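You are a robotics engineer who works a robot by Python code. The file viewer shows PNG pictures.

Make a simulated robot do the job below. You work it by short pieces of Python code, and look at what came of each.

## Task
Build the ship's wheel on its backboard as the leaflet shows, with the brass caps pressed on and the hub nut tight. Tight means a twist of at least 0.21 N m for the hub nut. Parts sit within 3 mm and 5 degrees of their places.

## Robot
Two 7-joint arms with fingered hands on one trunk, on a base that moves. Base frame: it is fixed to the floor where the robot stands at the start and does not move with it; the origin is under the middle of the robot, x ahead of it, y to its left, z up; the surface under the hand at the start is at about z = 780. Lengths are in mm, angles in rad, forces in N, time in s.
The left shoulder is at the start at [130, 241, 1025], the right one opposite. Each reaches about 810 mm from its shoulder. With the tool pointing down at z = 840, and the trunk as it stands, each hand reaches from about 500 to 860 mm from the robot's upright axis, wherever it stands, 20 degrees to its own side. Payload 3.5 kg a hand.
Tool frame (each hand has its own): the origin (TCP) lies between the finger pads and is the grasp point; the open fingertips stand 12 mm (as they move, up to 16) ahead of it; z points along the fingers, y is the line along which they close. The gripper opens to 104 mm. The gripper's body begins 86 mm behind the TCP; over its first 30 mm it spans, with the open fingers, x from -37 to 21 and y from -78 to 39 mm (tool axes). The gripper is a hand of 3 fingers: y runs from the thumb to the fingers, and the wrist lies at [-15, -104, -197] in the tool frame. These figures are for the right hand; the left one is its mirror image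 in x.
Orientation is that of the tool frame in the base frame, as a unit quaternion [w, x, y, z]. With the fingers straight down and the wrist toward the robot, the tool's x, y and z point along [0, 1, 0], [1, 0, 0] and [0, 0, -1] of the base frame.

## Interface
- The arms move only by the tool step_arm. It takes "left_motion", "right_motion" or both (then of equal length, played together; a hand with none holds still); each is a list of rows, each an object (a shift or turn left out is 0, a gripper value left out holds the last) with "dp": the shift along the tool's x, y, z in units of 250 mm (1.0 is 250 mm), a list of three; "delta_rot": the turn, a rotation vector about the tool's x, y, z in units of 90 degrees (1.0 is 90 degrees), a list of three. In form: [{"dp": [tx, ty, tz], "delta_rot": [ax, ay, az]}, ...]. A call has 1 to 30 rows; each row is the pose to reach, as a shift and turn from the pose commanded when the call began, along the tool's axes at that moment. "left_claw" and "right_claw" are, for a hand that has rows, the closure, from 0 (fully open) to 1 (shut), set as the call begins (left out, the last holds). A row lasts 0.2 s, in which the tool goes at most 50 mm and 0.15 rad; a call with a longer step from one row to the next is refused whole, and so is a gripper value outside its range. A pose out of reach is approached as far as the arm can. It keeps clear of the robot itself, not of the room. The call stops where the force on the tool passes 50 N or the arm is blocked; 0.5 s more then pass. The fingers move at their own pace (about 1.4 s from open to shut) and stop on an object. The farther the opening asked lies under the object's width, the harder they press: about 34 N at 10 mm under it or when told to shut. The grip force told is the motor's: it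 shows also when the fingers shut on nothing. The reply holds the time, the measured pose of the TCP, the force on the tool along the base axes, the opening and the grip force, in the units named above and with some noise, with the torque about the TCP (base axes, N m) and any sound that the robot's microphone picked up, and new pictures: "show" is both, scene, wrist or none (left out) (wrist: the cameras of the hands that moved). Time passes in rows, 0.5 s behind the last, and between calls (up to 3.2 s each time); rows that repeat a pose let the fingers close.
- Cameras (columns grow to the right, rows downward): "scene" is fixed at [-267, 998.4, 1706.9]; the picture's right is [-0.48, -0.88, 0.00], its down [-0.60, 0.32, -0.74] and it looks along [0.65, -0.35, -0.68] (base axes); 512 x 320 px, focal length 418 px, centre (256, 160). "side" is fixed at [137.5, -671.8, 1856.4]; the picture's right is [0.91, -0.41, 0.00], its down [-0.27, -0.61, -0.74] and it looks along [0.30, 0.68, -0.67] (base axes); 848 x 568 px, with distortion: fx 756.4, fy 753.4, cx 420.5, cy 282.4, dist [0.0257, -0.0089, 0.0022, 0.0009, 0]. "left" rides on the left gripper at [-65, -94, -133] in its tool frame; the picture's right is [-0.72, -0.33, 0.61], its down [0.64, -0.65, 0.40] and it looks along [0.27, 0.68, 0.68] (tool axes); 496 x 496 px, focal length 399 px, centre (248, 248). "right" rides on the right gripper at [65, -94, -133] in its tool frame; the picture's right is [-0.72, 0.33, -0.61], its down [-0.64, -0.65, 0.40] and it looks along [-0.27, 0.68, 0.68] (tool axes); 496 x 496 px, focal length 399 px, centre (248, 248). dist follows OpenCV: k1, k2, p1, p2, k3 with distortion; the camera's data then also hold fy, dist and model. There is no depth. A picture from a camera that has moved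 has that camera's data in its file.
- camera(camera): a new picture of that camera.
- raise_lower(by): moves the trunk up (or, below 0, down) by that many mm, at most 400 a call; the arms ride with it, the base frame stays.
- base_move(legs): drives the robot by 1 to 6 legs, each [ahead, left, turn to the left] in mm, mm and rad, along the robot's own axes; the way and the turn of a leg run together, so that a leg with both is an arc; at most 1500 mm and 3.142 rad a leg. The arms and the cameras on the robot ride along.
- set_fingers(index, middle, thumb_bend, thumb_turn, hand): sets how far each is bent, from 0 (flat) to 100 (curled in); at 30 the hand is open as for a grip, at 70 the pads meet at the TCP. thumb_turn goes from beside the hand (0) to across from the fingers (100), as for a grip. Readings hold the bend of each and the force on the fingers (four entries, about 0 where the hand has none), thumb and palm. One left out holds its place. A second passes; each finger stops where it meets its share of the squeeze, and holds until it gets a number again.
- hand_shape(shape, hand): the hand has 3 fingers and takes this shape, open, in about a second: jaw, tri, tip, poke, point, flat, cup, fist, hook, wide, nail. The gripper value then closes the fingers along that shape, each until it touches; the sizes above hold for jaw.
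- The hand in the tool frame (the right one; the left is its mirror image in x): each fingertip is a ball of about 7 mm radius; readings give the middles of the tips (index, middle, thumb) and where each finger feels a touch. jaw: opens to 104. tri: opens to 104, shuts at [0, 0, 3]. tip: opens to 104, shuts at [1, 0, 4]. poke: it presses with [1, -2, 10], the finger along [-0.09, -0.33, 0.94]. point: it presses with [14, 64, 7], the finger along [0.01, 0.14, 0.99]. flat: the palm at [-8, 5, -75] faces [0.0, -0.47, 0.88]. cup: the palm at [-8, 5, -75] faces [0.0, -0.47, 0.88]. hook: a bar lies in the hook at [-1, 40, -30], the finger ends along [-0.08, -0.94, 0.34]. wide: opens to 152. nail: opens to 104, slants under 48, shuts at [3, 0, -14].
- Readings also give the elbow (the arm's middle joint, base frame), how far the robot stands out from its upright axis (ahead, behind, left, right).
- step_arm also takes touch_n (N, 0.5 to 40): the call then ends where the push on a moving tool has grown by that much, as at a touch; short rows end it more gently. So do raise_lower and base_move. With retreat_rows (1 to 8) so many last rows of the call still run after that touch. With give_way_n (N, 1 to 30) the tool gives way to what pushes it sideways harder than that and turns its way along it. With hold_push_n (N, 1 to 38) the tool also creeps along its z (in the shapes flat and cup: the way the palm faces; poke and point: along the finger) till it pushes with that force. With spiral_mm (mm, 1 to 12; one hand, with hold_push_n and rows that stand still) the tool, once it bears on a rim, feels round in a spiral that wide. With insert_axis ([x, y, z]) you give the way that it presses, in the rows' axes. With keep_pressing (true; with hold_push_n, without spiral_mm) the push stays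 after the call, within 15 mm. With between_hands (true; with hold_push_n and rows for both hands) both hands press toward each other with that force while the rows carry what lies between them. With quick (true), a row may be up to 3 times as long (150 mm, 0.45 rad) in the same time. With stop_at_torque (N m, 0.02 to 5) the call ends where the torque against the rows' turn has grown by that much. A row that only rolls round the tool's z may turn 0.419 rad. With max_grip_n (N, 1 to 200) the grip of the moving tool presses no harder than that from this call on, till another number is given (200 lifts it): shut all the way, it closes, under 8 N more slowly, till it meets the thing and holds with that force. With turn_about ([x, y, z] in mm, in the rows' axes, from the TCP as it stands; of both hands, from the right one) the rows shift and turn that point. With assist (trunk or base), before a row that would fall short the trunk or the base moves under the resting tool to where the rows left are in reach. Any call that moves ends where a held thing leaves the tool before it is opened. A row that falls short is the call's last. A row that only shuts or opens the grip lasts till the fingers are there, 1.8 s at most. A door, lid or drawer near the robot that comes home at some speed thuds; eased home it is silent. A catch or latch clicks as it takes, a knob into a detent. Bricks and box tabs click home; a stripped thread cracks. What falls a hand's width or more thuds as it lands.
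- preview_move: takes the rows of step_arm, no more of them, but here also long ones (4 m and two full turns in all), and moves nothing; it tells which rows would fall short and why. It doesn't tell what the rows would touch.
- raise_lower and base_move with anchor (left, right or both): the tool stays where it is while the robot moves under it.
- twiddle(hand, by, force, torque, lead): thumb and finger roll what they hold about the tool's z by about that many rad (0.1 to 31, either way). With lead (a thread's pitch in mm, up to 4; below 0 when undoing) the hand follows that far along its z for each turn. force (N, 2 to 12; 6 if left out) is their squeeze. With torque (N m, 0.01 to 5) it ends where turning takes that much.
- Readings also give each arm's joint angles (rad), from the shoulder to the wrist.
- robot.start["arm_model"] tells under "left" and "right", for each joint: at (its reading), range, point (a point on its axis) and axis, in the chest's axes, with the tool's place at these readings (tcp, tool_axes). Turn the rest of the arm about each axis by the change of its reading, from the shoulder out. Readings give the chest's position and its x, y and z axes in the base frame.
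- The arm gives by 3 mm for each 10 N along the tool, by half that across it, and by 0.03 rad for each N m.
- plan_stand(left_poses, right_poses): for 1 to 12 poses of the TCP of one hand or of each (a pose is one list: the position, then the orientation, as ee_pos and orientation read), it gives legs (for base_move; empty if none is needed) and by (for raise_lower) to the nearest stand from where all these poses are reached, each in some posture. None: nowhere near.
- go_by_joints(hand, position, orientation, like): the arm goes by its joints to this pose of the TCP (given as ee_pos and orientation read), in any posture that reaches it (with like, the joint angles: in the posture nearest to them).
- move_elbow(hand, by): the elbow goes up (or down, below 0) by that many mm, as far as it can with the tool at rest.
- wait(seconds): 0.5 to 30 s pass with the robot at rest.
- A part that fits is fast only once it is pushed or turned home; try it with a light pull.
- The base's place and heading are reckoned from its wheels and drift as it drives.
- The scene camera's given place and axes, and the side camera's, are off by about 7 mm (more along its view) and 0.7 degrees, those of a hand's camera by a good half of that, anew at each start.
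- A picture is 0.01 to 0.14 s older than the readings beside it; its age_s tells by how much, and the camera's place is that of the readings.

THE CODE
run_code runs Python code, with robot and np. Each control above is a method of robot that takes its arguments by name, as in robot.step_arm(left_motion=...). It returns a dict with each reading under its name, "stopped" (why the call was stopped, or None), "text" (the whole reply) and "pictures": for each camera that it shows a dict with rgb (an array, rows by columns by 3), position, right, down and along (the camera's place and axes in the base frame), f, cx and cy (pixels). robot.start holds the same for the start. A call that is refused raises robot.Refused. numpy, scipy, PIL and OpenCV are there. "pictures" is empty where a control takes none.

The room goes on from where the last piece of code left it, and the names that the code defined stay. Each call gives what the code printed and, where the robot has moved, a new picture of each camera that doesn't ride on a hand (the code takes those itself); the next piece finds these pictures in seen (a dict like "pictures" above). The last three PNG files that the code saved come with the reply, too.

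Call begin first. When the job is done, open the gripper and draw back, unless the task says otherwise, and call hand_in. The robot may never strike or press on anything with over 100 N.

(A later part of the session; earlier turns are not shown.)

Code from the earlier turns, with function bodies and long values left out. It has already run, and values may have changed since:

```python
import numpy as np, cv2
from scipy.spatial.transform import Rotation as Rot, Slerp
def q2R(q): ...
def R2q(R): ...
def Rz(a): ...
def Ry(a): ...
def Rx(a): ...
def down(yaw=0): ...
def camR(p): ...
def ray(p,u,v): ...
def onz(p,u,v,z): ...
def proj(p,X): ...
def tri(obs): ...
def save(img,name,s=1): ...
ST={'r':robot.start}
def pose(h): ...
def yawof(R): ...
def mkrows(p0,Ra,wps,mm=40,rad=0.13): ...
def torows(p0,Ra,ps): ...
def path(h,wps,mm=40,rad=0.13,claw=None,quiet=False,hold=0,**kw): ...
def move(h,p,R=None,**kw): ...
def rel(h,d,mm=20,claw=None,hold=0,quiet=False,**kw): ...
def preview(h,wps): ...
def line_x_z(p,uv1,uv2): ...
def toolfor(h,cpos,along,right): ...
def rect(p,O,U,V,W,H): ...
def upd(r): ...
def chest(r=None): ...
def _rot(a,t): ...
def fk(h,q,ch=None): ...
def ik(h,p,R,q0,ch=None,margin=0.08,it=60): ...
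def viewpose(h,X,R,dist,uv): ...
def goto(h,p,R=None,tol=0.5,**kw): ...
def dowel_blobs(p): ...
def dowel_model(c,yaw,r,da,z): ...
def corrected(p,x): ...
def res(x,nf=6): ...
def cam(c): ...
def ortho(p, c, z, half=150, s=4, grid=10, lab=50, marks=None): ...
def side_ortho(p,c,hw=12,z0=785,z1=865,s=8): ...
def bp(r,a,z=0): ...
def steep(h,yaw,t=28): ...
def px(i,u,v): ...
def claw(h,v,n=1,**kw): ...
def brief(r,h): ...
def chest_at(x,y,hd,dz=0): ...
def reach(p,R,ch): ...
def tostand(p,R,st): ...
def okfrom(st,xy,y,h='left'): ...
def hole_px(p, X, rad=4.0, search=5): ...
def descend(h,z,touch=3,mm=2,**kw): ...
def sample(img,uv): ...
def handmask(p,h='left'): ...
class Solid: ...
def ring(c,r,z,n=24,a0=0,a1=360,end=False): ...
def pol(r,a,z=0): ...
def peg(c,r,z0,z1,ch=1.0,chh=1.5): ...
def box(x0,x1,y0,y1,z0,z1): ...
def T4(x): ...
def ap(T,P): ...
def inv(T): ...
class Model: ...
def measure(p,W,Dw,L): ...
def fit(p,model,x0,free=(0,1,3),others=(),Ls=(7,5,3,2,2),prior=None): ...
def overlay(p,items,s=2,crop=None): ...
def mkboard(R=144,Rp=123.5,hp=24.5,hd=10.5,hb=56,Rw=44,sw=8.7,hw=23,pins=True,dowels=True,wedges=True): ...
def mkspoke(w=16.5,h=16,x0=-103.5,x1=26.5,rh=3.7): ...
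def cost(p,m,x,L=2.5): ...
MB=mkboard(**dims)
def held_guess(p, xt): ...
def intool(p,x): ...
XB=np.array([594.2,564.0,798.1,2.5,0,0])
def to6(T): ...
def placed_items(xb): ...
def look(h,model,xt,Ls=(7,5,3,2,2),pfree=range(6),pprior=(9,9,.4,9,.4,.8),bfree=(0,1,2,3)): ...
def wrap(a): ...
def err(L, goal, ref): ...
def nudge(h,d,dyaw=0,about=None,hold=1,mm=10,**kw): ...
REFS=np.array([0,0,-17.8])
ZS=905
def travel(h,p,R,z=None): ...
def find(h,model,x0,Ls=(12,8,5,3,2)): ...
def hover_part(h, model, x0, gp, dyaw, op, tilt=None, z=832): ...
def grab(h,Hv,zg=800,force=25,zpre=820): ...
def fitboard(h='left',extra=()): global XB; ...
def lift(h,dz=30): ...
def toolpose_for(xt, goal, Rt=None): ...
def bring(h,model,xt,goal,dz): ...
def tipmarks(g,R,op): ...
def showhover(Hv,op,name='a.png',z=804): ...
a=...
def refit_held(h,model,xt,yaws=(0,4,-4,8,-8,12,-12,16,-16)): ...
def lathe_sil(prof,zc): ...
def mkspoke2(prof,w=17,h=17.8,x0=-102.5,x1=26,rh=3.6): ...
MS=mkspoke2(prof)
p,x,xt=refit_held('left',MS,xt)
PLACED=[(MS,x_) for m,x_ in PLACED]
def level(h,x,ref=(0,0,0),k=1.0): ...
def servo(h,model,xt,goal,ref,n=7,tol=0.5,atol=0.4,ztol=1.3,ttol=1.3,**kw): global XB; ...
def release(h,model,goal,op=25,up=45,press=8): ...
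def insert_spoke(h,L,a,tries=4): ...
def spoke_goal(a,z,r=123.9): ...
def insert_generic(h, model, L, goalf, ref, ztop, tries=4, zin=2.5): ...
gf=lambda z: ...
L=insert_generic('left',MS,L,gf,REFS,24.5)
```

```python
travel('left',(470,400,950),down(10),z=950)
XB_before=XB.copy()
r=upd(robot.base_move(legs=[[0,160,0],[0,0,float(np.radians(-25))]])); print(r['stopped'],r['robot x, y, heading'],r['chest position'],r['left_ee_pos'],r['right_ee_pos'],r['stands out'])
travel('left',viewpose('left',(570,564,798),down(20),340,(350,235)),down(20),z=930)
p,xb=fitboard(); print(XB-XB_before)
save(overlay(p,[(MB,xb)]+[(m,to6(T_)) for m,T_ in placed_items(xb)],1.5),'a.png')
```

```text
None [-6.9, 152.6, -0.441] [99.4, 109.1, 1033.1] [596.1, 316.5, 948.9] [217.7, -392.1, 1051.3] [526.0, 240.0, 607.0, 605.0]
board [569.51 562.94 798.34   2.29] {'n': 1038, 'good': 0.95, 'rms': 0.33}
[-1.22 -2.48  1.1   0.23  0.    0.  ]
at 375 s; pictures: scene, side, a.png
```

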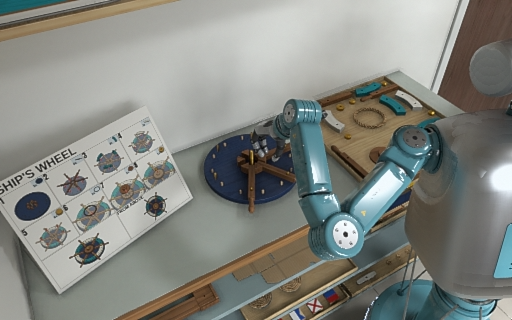

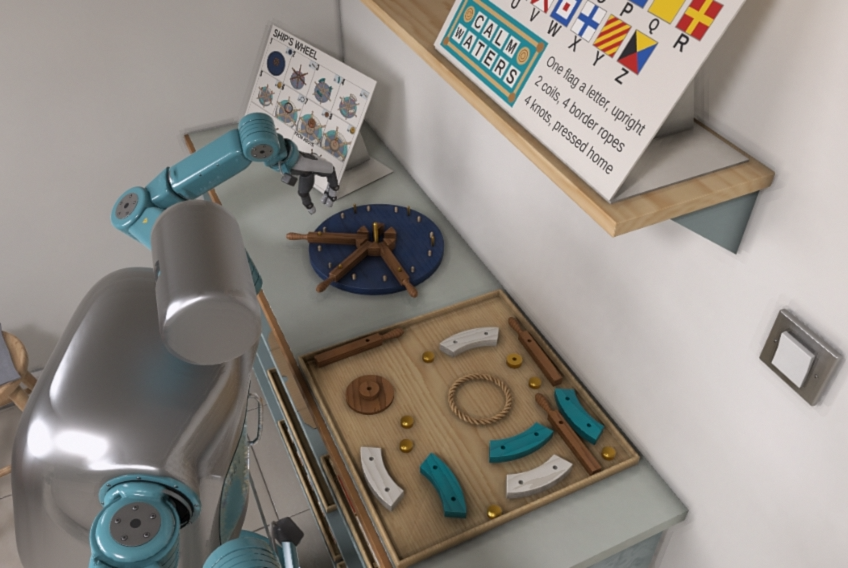

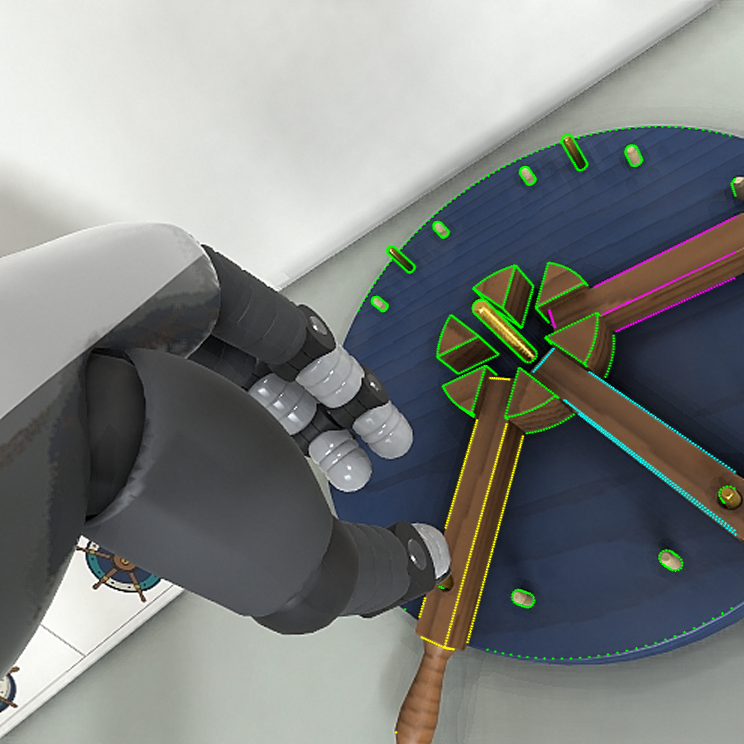

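```python
def grab(h,Hv,zg=800,cl=0.93,zpre=820,mx=200):
    g=Hv['g']; goto(h,(g[0],g[1],zpre),Hv['R'],mm=10); r=descend(h,zg)
    if r['stopped']: return None
    r=claw(h,cl,3,max_grip_n=mx); brief(r,h); print(r[h+'_finger forces'])
    upd(robot.wait(seconds=0.5)); p=cam(h); p['hand']=h
    p,x,xt=refit_held(h,Hv['model'],intool(p,Hv['x']))
    return dict(p=p,x=x,xt=xt)
Hv=hover_part('left',MS,(683,-29,804,92),(-45,0),-90,24,z=860)
showhover(Hv,24)
```

```text
Traceback (most recent call last):
  File "code46", line 9, in <module>
    Hv=hover_part('left',MS,(683,-29,804,92),(-45,0),-90,24,z=860)
  File "code30", line 30, in hover_part
    g=ap(T4(x),[gp[0],gp[1],0]); travel(h,(g[0],g[1],z),Rz(x[3]+dyaw)@tilt@R0)
                                 ~~~~~~^^^^^^^^^^^^^^^^^^^^^^^^^^^^^^^^^^^^^^^
  File "code30", line 12, in travel
    if 'every row' not in t: raise RuntimeError(t[:600])
                             ^^^^^^^^^^^^^^^^^^^^^^^^^^^
RuntimeError: left hand would fall short: row 2 (row 2: joint 4 at its end (1 is at the shoulder); short by 573.0 mm and 0.262 rad; another posture of the arm reaches the last pose; with assist the robot looks for a place from which the rows are in reach)
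left fingertips at the last pose, as now bent (base frame): [[701.0, -79.0, 854.0], [701.0, -62.0, 854.0], [662.0, -74.0, 855.0]]
at 376 s; pictures: scene, side
```

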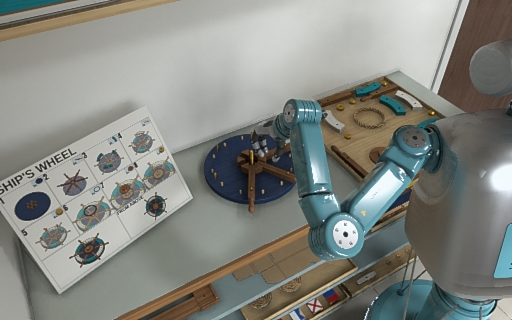

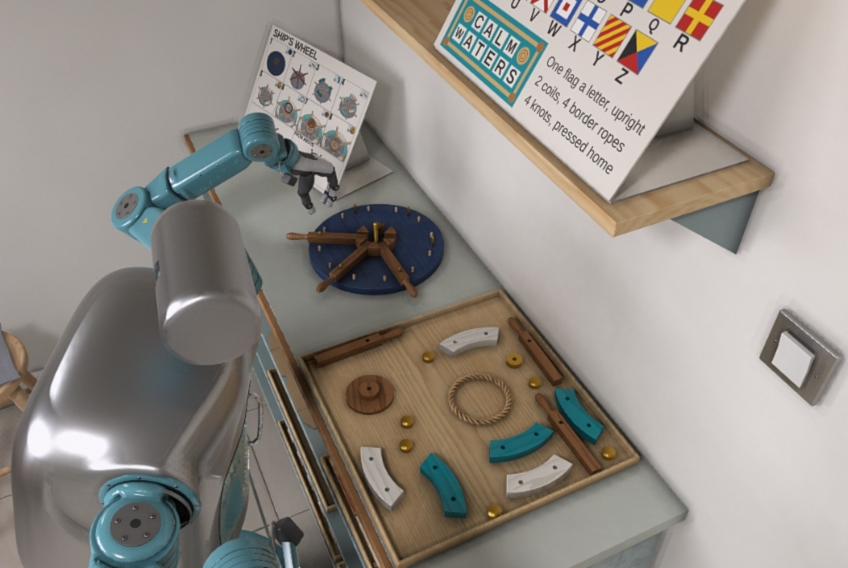

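```python
def travel(h,p,R,z=None,vias=None):
    z=z or ZS; p=np.array(p,float); p0,R0_=pose(h)
    za=max(z,p0[2]); zb=max(z,p[2])
    Rm=Slerp([0,1],Rot.from_matrix([R0_,R]))(0.5).as_matrix()
    cands=[[]]+[[((vx,vy,max(za,zb)),Rv)] for vx,vy in (vias or [(600,370),(620,250),(560,450)]) for Rv in (Rm,down(0))]+[[((600,p0[1],za),R0_),((600,p[1],zb),R)]]
    for v in cands:
        w=[((p0[0],p0[1],za),R0_)]+v+[((p[0],p[1],zb),R),(p,R)]
        t=preview(h,w)['text']
        if 'every row' in t: break
    else: raise RuntimeError(t[:600])
    r=path(h,w[:-1],quiet=True)
    if r['stopped']: raise RuntimeError(r['stopped'])
    if np.linalg.norm(pose(h)[0]-w[-2][0])>15: raise RuntimeError('short '+r['text'][:300])
    r=goto(h,w[-2][0],R,tol=2); r=goto(h,p,R,mm=25,tol=1)
    if r['stopped']: raise RuntimeError(r['stopped'])
    return r
Hv=hover_part('left',MS,(683,-29,804,92),(-45,0),-90,24,z=860)
showhover(Hv,24)
```

```text
part [680.24 -31.04 804.    91.81] {'n': 446, 'good': 0.95, 'rms': 0.46} grip [681.66 -76.02]
[l] t=384 p=[684.9 -74.2 859.8] yaw=1.9 z=[-0.001, 0.004] F=[0.3, 0.1, -0.3] T=[0.01, -0.03, 0.02] op=22.6 g=0.1 elb_z=1026
at 384 s; pictures: scene, side, a.png
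```

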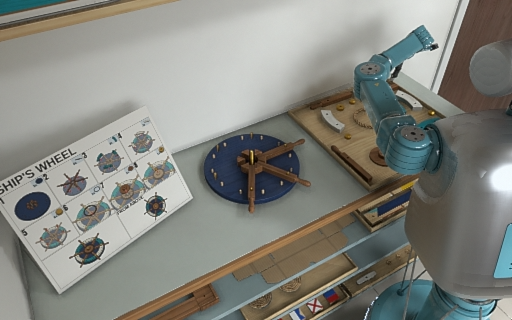

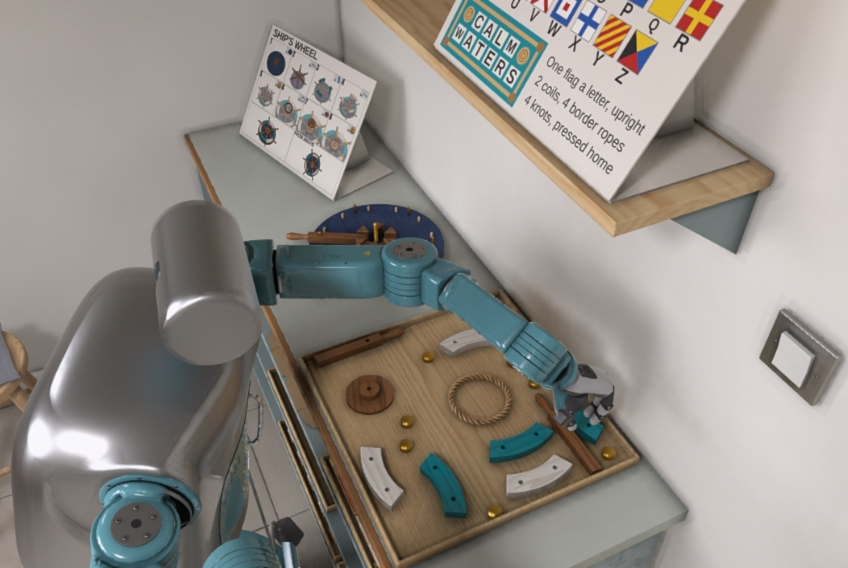

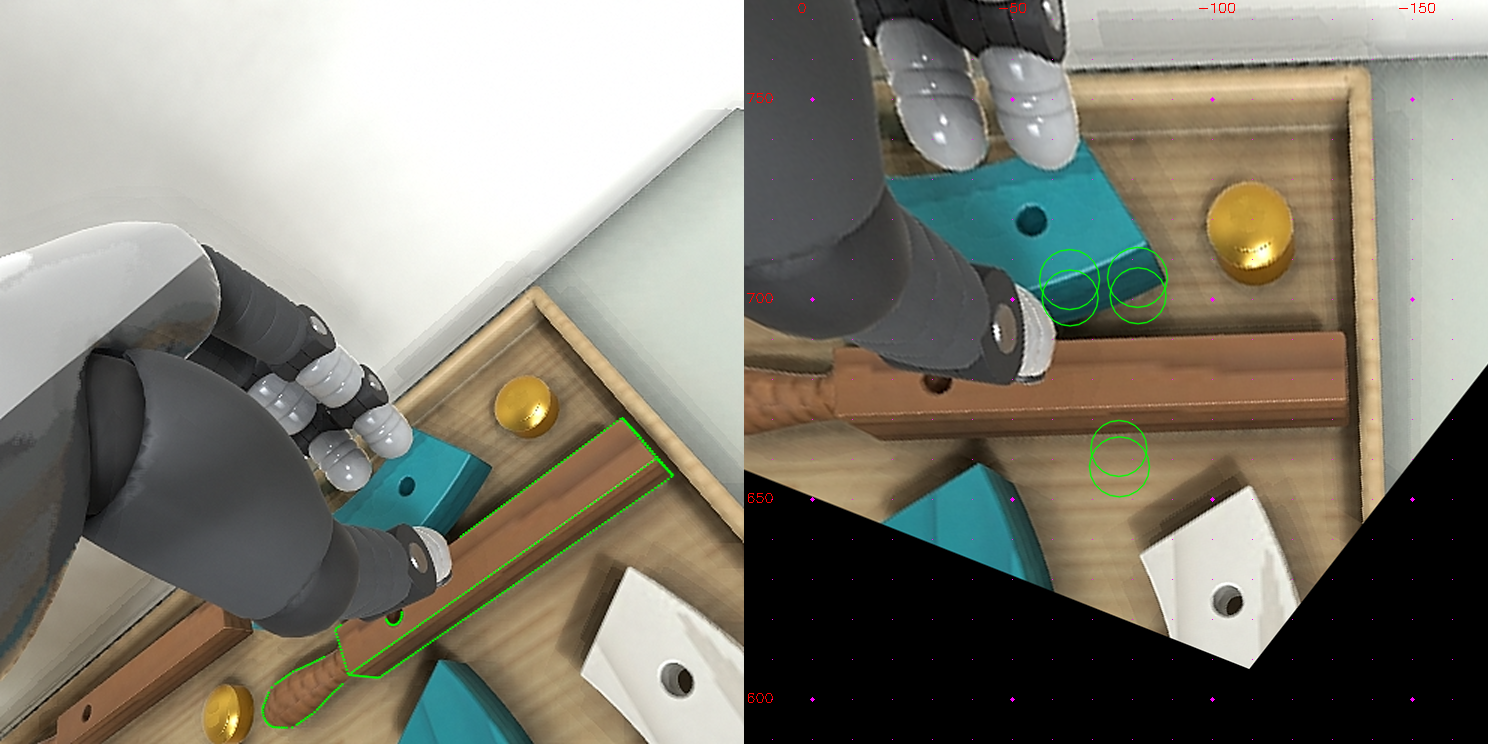

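```python
def do_spoke(G,a,r_aim):
    global L
    lift('left'); p_,x_,xt=refit_held('left',MS,G['xt'])
    bring('left',MS,xt,spoke_goal(a,24.5),14)
    gf=lambda z: spoke_goal(a,z,r_aim)
    L=servo('left',MS,xt,gf(27.5),REFS,tol=0.6,n=6)
    if L['i1']['good']>0.5 and L['i2']['good']>0.5 and np.hypot(*err(L,gf(27.5),REFS)[0][:2])<1.5:
        L=insert_generic('left',MS,L,gf,REFS,24.5,tries=3)
    else: L['ok']=False
    if L['ok']: save(release('left',MS,spoke_goal(a,0),op=23),'a.png')
    else: save(overlay(L['p'],[(MS,L['x']),(MB,L['xb'])],2),'a.png')
Hv['g']=ap(T4(Hv['x']),[-55,0,0])+[-0.7,0,0]
goto('left',(Hv['g'][0],Hv['g'][1],835),Hv['R'])
G=grab('left',Hv); a=90
if G: do_spoke(G,a,123.2)
```

```text
[l] t=390 p=[681.1 -86.7 808.2] yaw=1.9 z=[0.003, 0.003] F=[0.2, 0.3, 0.5] T=[0.02, -0.01, -0.02] op=22.3 g=0.1 elb_z=1003 STOP:stopped in row 8 (left hand): the force on the tool changed by as much as was asked; the commanded pose now li
at 389 s; pictures: scene, side
```

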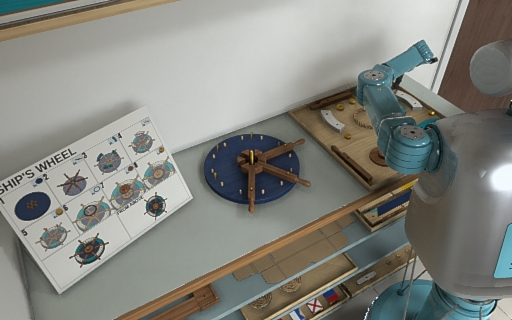

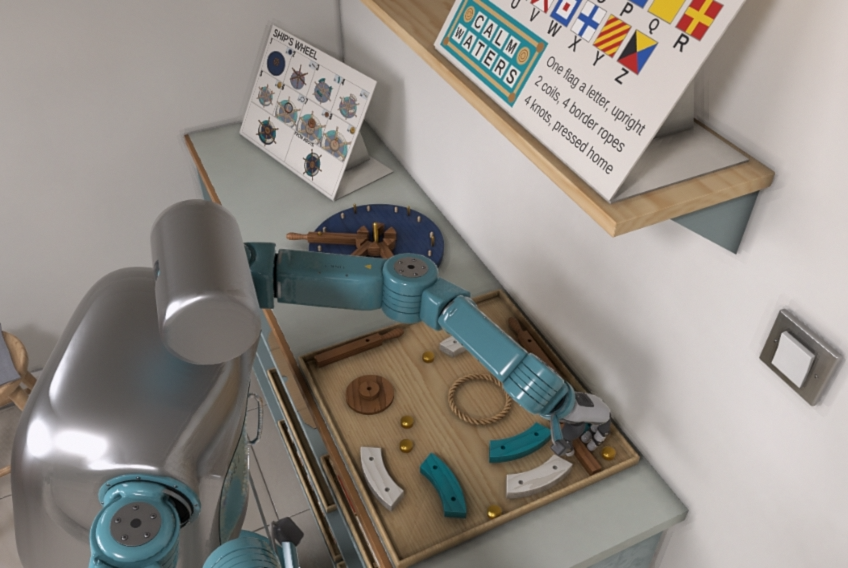

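```python
r=ST['r']; print(r['text'][:1200])
p,x,i1=find('left',MS,Hv['x']); print(x,i1,pose('left')[0])
save(overlay(p,[(MS,x)],2,(100,130,496,450)),'a.png')
```

```text
time_s: 389.5
left_ee_pos: [681.1, -86.7, 808.2]
left_orientation: [0.0, 0.695, 0.719, 0.002]
left_wrist_force: [0.2, 0.3, 0.5]
left_torque: [0.02, -0.01, -0.02]
left_opening: 22.3
left_gripper_force: 0.1
left_shape: jaw
left_bend: [60.0, 60.0, 61.0, 100.0]
left_finger forces: [0.1, 0.4, 0.0, 0.0, 0.1, 0.0]
left_fingertips: [[-5.8, 19.1, 3.2], [10.4, 18.6, 4.1], [-0.4, -20.0, 3.0]]
left_touch: [-, [12.6, 30.8, 3.9], -]
left_joint angles: [1.784, 0.106, -1.477, 1.042, 0.806, -1.494, 1.422]
left_elbow: [494.7, 190.4, 1002.7]
right_ee_pos: [217.4, -392.4, 1052.1]
right_orientation: [-0.002, 0.89, 0.457, 0.002]
right_wrist_force: [-0.4, 0.1, 0.1]
right_torque: [0.0, 0.01, -0.02]
right_opening: 103.6
right_gripper_force: 0.0
right_shape: jaw
right_bend: [30.0, 30.0, 30.0, 97.0]
right_finger forces: [0.0, 0.0, 0.1, 0.0, 0.1, 0.0]
right_fingertips: [[5.8, 58.0, 2.5], [-10.9, 59.3, 4.0], [-0.9, -59.6, 2.6]]
right_joint angles: [1.635, 1.386, -0.384, 2.117, 1.52, -1.972, 0.763]
right_elbow: [-51.5, -414.6, 1036.1]
left joints allow a turn about the tool's z of: [1.745, -0.524]
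trunk travel left (down, up): [-129.0, 625.0]
robot x, y, heading: [-6.9, 152.5, -0.441]
stands out: [769.0, 240.0,
[679.44 -32.54 804.    91.88   0.     0.  ] {'n': 337, 'good': 0.75, 'rms': 0.46} [681.2 -86.6 808.3]
at 390 s; pictures: scene, side, a.png
```

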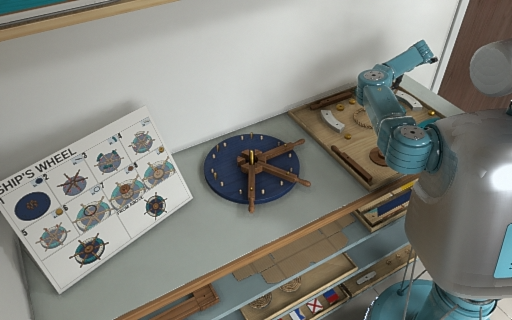

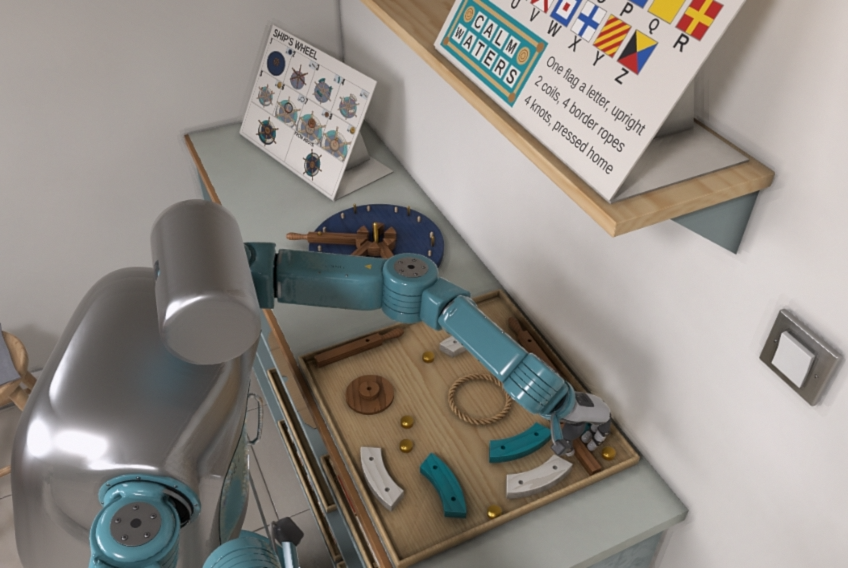

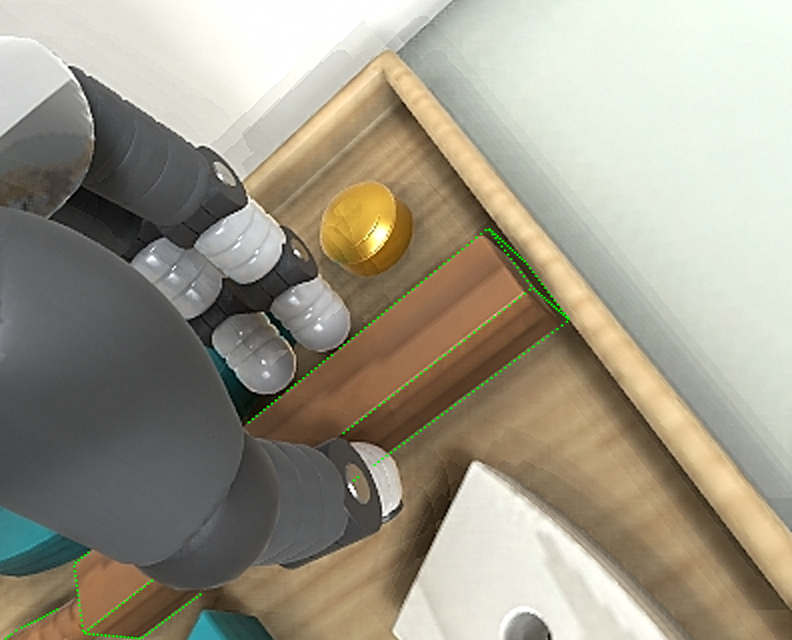

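```python
r=rel('left',(9,0,0.5),mm=1,touch_n=6); r=rel('left',(-11,0,0),mm=1,touch_n=6)
r=descend('left',801); print(r.get('left_touch'))
p,x,i1=find('left',MS,Hv['x']); print(x,i1,pose('left')[0])
save(overlay(p,[(MS,x)],2,(100,130,496,450)),'a.png')
```

```text
[l] t=392 p=[690.7 -86.  809. ] yaw=1.9 z=[-0.0, 0.003] F=[-0.9, -0.2, -0.3] T=[0.0, -0.02, 0.02] op=22.8 g=0.0 elb_z=1004  
[l] t=395 p=[681.6 -86.9 809.4] yaw=1.9 z=[-0.0, 0.003] F=[-0.1, -0.4, -0.1] T=[0.02, -0.01, 0.0] op=22.8 g=0.0 elb_z=999  
[l] t=396 p=[680.6 -85.1 800.2] yaw=1.8 z=[0.001, 0.004] F=[1.4, -0.7, -1.0] T=[-0.04, 0.0, -0.03] op=22.8 g=0.0 elb_z=997  
None
[679.04 -32.99 804.    92.25   0.     0.  ] {'n': 314, 'good': 0.72, 'rms': 0.46} [680.4 -85.4 799.7]
at 397 s; pictures: scene, side, a.png
```

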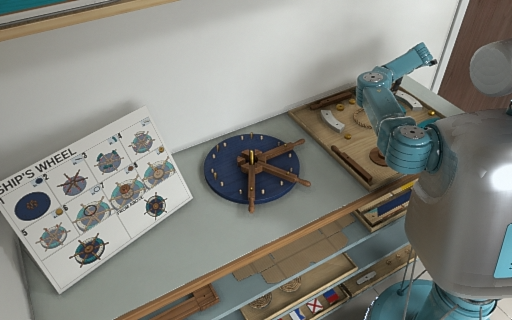

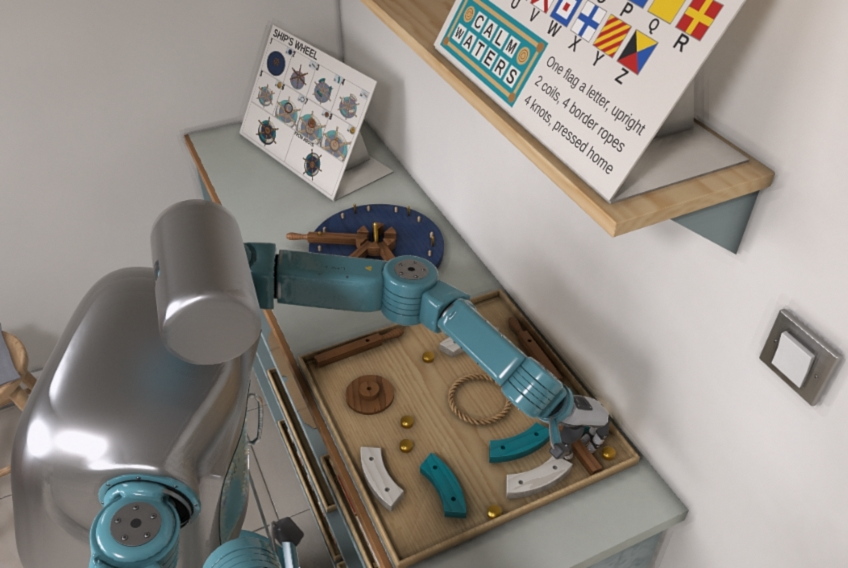

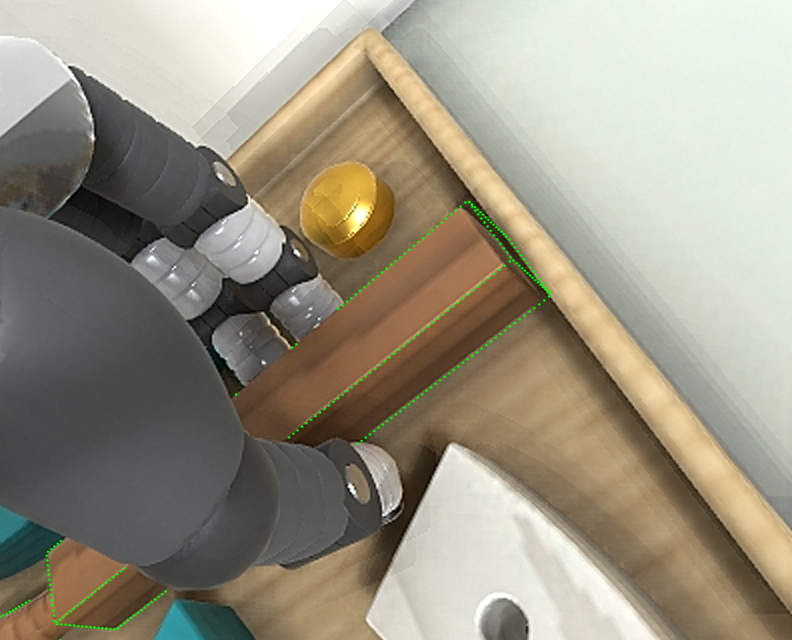

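```python
r=claw('left',0.93,3,max_grip_n=200); brief(r,'left'); print(r['left_finger forces'])
p=cam('left'); x[1]+=2.5; G=dict(p=p,x=x,xt=intool(p,x)); a=90
do_spoke(G,a,123.2)
```

```text
[l] t=398 p=[680.4 -85.4 799.8] yaw=1.8 z=[0.001, 0.004] F=[-0.4, -0.7, 0.3] T=[0.01, 0.01, 0.01] op=11.3 g=15.2 elb_z=997  
[11.5, 6.0, 0.0, 0.1, 17.5, 0.1]
held [ 53.36   2.77  -4.14   4.1    0.42 179.86] {'n': 300, 'good': 0.36, 'rms': 0.51}
[l] t=408 p=[568.6 633.2 851.5] yaw=6.3 z=[-0.003, 0.005] F=[0.0, -1.1, 0.0] T=[-0.01, -0.02, 0.01] op=12.3 g=16.8 elb_z=1021  
 err [  2.84  -2.06 -12.38] -2.24 tilt [0.73 2.16] 0.77 0.92 698 board [570.04 562.44 796.4    2.23]
 err [-0.06  1.01  2.09] -0.57 tilt [ 0.29 -0.44] 0.92 0.93 704 board [570.93 563.14 795.26   2.24]
 err [-0.25 -0.36  0.07] 0.1 tilt [ 0.22 -0.55] 0.92 0.92 720 board [570.62 562.09 797.02   2.25]
 ins [ -0.24   2.16 -16.74] -0.24 [-0.13 -2.33] 0.22 F [-1.49 -2.52  0.92] tcp z 829.9 STOP
at 415 s; pictures: scene, side, a.png
```

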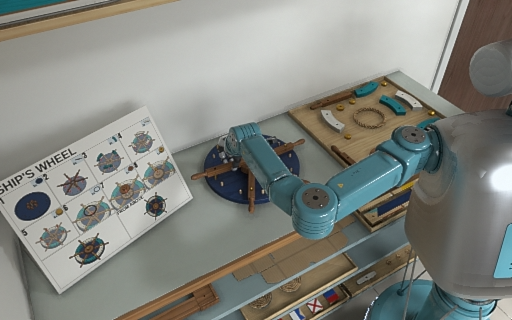

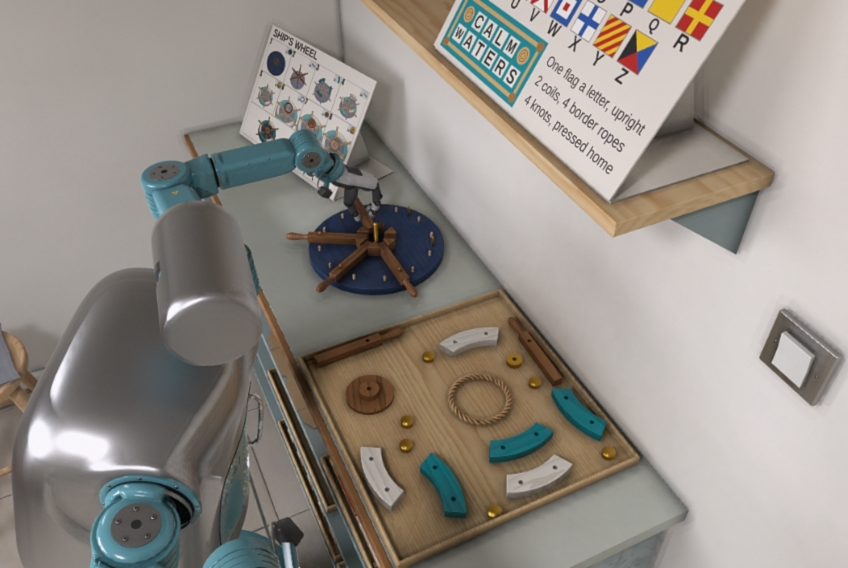

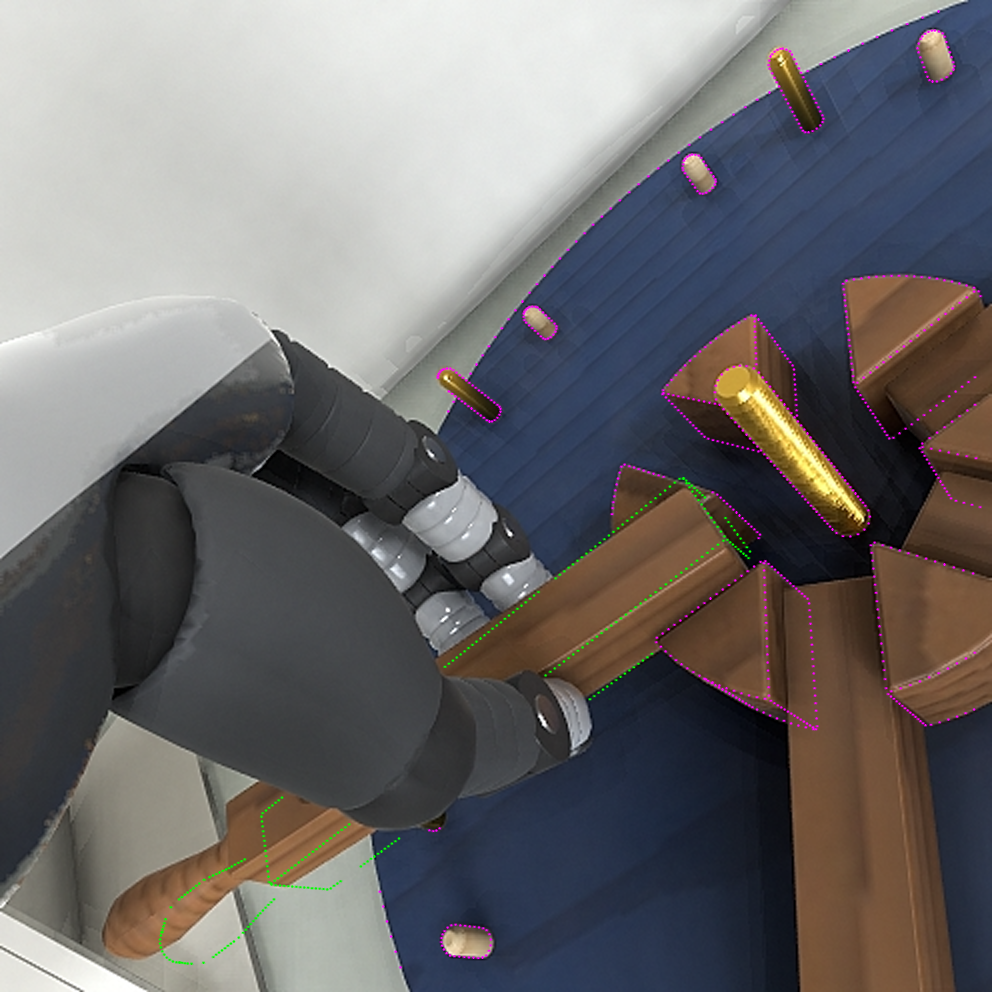

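```python
def refit6(h,model,xt,seeds,others=()):
    upd(robot.wait(seconds=0.5)); p=cam(h); p['hand']=h; best=None
    for ry,rz in seeds:
        Tz=np.eye(4); Tz[:3,:3]=Rz(rz)@Ry(ry); Tz[:3,3]=np.array([0,0,4])-Tz[:3,:3]@[0,0,4]; x0=held_guess(p,Tz@xt)
        x,i1=fit(p,model,x0,free=range(6),Ls=(9,6,4,3,2),prior=(2,2,.5,2,1,.5),others=others)
        if best is None or i1['good']>best[1]['good']: best=(x,i1)
        if i1['good']>0.88: break
    x,i1=fit(p,model,best[0],free=range(6),Ls=(3,2,2),others=others)
    print('held',to6(intool(p,x)),i1); return p,x,intool(p,x)
p,x,xt=refit6('left',MS,L['xt'],[(6,0),(-6,0),(9,0),(-9,0),(4,0),(-4,0),(12,0),(-12,0)],others=[(MB,T4(XB))])
L=look('left',MS,xt); print(err(L,spoke_goal(90,0),REFS)[:2],L['x'],L['i1'],ST['r']['left_mean force'],ST['r']['left_torque'])
save(overlay(L['p'],[(MS,L['x']),(MB,L['xb'])],2,(0,200,496,496)),'a.png')
```

```text
held [  52.24    1.75   -9.33    1.45    5.42 -177.91] {'n': 257, 'good': 0.9, 'rms': 0.34}
(array([ -0.26,   0.92, -24.77]), np.float64(0.11782226963262588)) [566.   683.5  839.92  92.05  -6.15   0.18] {'n': 289, 'good': 0.82, 'rms': 0.32} [-1.66, -2.97, 0.93] [0.05, 0.01, -0.03]
at 416 s; pictures: scene, side, a.png
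```

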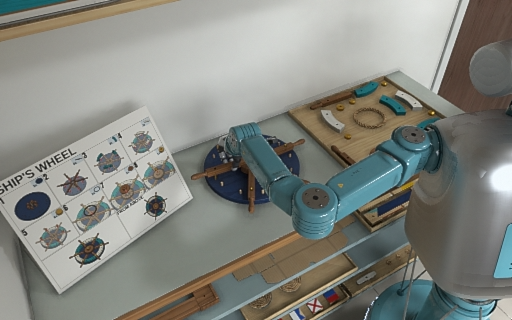

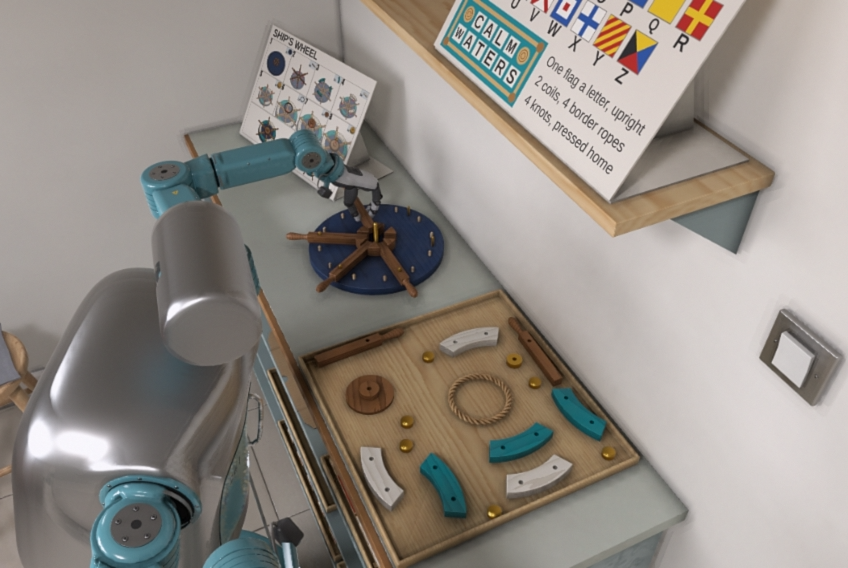

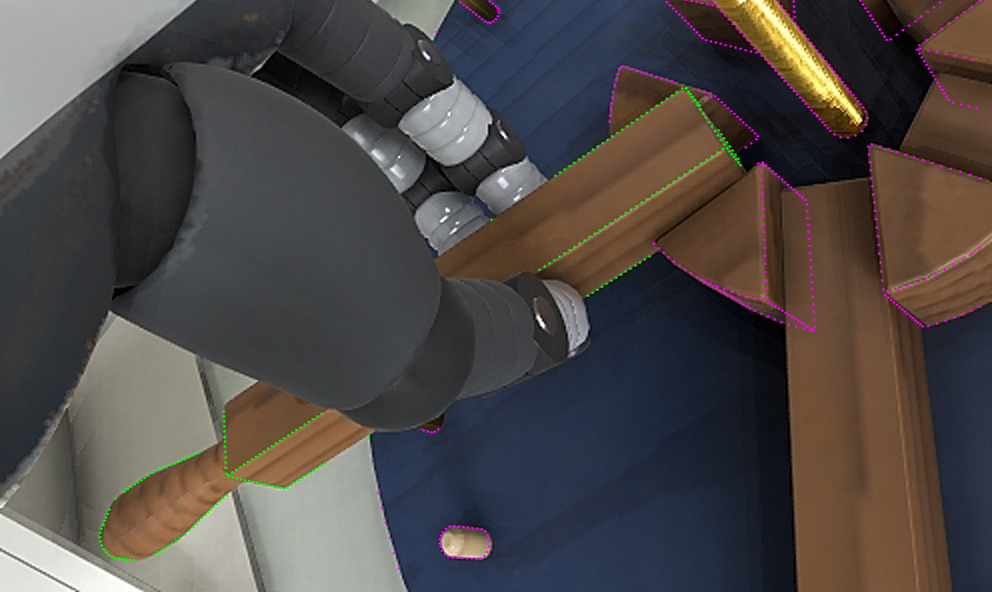

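```python
def look(h,model,xt,Ls=(7,5,3,2,2),pfree=range(6),pprior=(9,9,.4,9,.4,.8),bfree=(0,1,2,3),retry=True):
    upd(robot.wait(seconds=0.5)); p=cam(h); p['hand']=h
    x0=held_guess(p,xt); ob_=[(MB,T4(XB))] if x0[2]-XB[2]<40 else []
    x,i1=fit(p,model,x0,free=(0,1,3),Ls=Ls[:3],others=ob_); x,i1=fit(p,model,x,free=pfree,Ls=Ls[2:],prior=pprior,others=ob_)
    if i1['good']<0.75 and retry:
        for ry,rz in [(0,0),(3,0),(-3,0),(6,0),(-6,0),(0,4),(0,-4),(9,0),(-9,0)]:
            Tz=np.eye(4); Tz[:3,:3]=Rz(rz)@Ry(ry); Tz[:3,3]=np.array([0,0,4])-Tz[:3,:3]@[0,0,4]
            y,j=fit(p,model,held_guess(p,Tz@xt),free=range(6),Ls=(9,6,4,3,2),prior=(2,2,.5,2,1,.5),others=ob_)
            if j['good']>i1['good']+0.05: x,i1=y,j
            if i1['good']>0.82: break
    oth=[(model,T4(x))]+placed_items(XB)
    xb,i2=fit(p,MB,XB,free=(0,1,3),others=oth,Ls=(8,6,4)); xb,i2=fit(p,MB,xb,free=bfree,others=oth,Ls=(3,2,2))
    relp=to6(inv(T4(xb))@T4(x))
    return dict(p=p,x=x,xb=xb,rel=relp,xt=intool(p,x),i1=i1,i2=i2)
for k in range(2):
    F=np.array(ST['r']['left_mean force']); 
    nudge('left',np.r_[F[:2]/np.hypot(*F[:2])*0.9,0])
    L=look('left',MS,L['xt']); print(err(L,spoke_goal(90,0),REFS)[:2],L['x'],L['i1'],ST['r']['left_mean force'],ST['r']['left_torque'])
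    if np.hypot(*ST['r']['left_mean force'][:2])<1.2: break
```

```text
(array([ -0.28,   0.94, -25.  ]), np.float64(0.17071139949928238)) [566.91 683.97 839.29  92.05  -6.16   0.18] {'n': 290, 'good': 0.81, 'rms': 0.32} [-2.21, -2.38, 0.46] [0.06, 0.02, -0.03]
(array([ -0.04,   0.94, -24.7 ]), np.float64(0.4236499008871135)) [566.49 683.81 837.81  91.77  -5.29  -0.58] {'n': 296, 'good': 0.84, 'rms': 0.33} [0.63, -1.16, 0.92] [0.06, 0.04, -0.06]
at 418 s; pictures: scene, side
```

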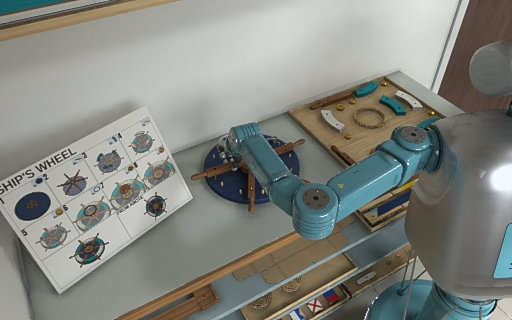

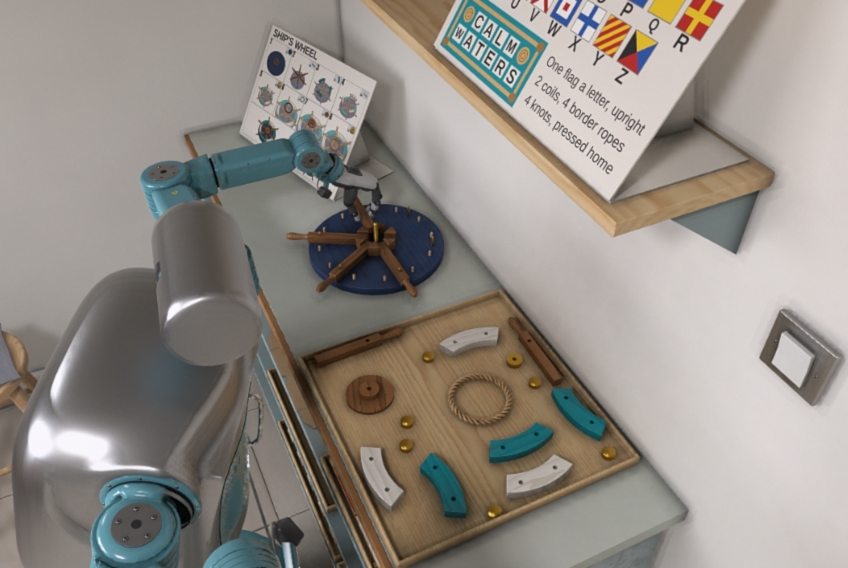

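```python
rel('left',(0,0,14),mm=2,quiet=True)
gf=lambda z: spoke_goal(a,z,122.4)
L=servo('left',MS,L['xt'],gf(29),REFS,tol=1.0,n=4)
L=servo('left',MS,L['xt'],gf(26.5),REFS,tol=0.6,n=4)
L=insert_generic('left',MS,L,gf,REFS,24.5,tries=1)
if L['ok']: save(release('left',MS,spoke_goal(a,0),op=23),'a.png')
else: save(overlay(L['p'],[(MS,L['x']),(MB,L['xb'])],2,(0,200,496,496)),'a.png')
```

```text
err [-3.11  0.47 -3.21] 4.53 tilt [ 0.42 -0.18] 0.91 0.94 717 board [570.44 564.32 797.45   2.16]
 err [ 1.3   0.49 -0.01] -1.64 tilt [ 0.68 -0.56] 0.92 0.92 667 board [571.15 562.57 797.57   2.22]
 err [1.65 0.7  0.09] -0.87 tilt [ 0.6 -0.5] 0.94 0.91 691 board [570.67 562.27 797.25   2.1 ]
 err [ 2.11  0.22 -0.84] -3.01 tilt [-0.1  -0.66] 0.94 0.9 690 board [570.34 563.58 797.09   2.13]
 err [ 2.12  0.2  -3.39] -3.0 tilt [-0.1  -0.72] 0.95 0.91 693 board [570.38 563.55 797.05   2.14]
 err [-0.78  0.09 -0.55] 0.03 tilt [-0.08 -0.61] 0.93 0.91 712 board [572.44 564.19 795.91   2.28]
 err [ 0.64  0.51 -0.35] 0.01 tilt [-0.1  -0.65] 0.92 0.92 716 board [570.15 562.37 797.56   2.14]
 err [-1.9  -1.18  0.48] 1.4 tilt [-0.25 -0.56] 0.94 0.91 720 board [569.12 561.37 796.96   2.29]
 ins [ -0.72  -1.49 -27.09] 1.18 [-11.06  -2.35] 0.94 F [ 0.54 -0.08  1.91] tcp z 825.6
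at 431 s; pictures: scene, side, a.png
```

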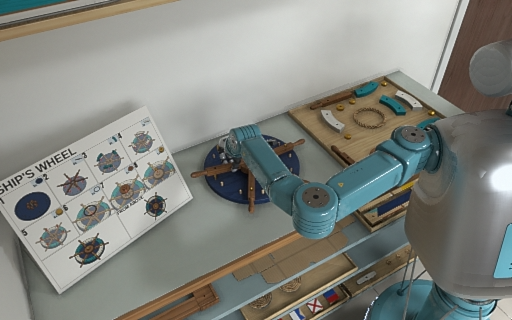

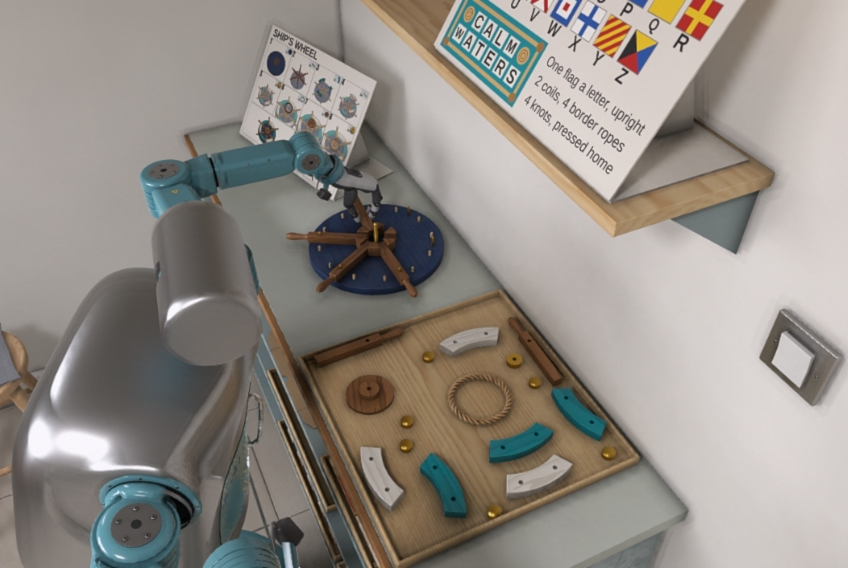

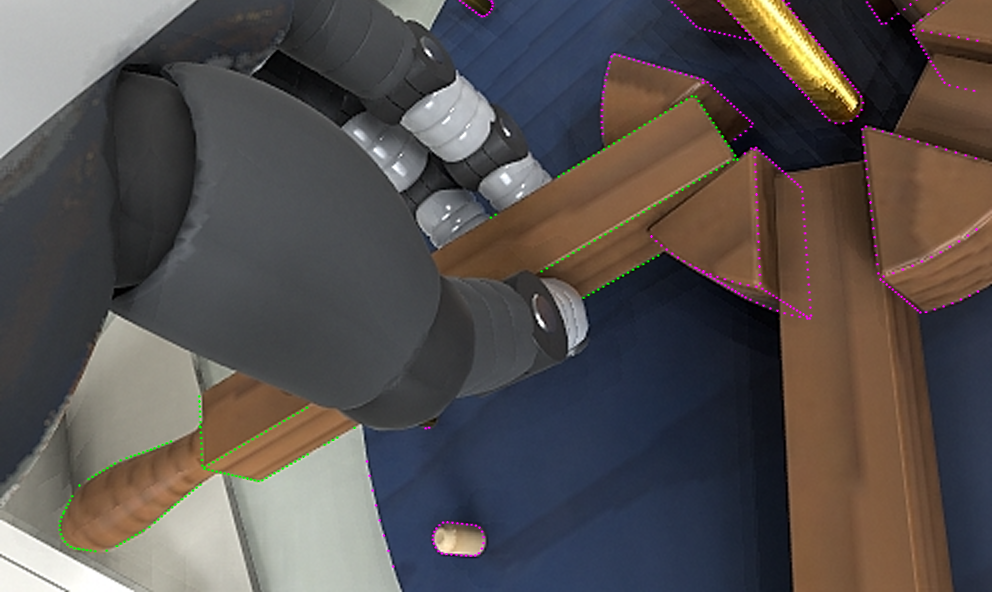

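```python
gf=lambda z: spoke_goal(a,z,122.2)
rel('left',(0,0,7),mm=1,quiet=True)
for k in range(6):
    L=look('left',MS,L['xt']); d,da,c=err(L,gf(0),REFS); F=np.array(ST['r']['left_mean force'])
    print(d,round(da,2),L['x'][4:],L['i1']['good'],F,pose('left')[0])
    if -d[2]<23: print('in'); break
    nudge('left',np.r_[np.clip(d[:2],-1,1),0],da*0.3,c)
save(overlay(L['p'],[(MS,L['x']),(MB,L['xb'])],2,(0,200,496,496)),'a.png')
```

```text
[ -0.62  -1.29 -25.4 ] 0.44 [-4.41 -1.23] 0.85 [-0.16 -0.17 -0.17] [568.3 631.6 833.4]
[ -0.17  -0.47 -25.9 ] 0.42 [-3.9  -1.21] 0.88 [ 0.17  0.04 -0.43] [567.5 631.1 833.5]
[  0.58   0.34 -25.67] -0.03 [-3.9 -1.4] 0.88 [ 0.66 -0.02 -0.35] [567.4 629.1 832.9]
[ -0.25  -0.5  -25.78] 0.57 [-3.83 -1.05] 0.89 [ 0.09 -0.11 -0.18] [567.4 631.2 833.3]
[ -0.86  -0.15 -25.59] 0.64 [-3.91 -1.01] 0.9 [-0.66  0.48  0.13] [568.1 630.1 832.1]
[  0.75   0.25 -25.52] -0.18 [-3.67 -1.27] 0.89 [ 0.46 -0.03 -0.61] [567.4 630.9 833. ]
at 438 s; pictures: scene, side, a.png
```

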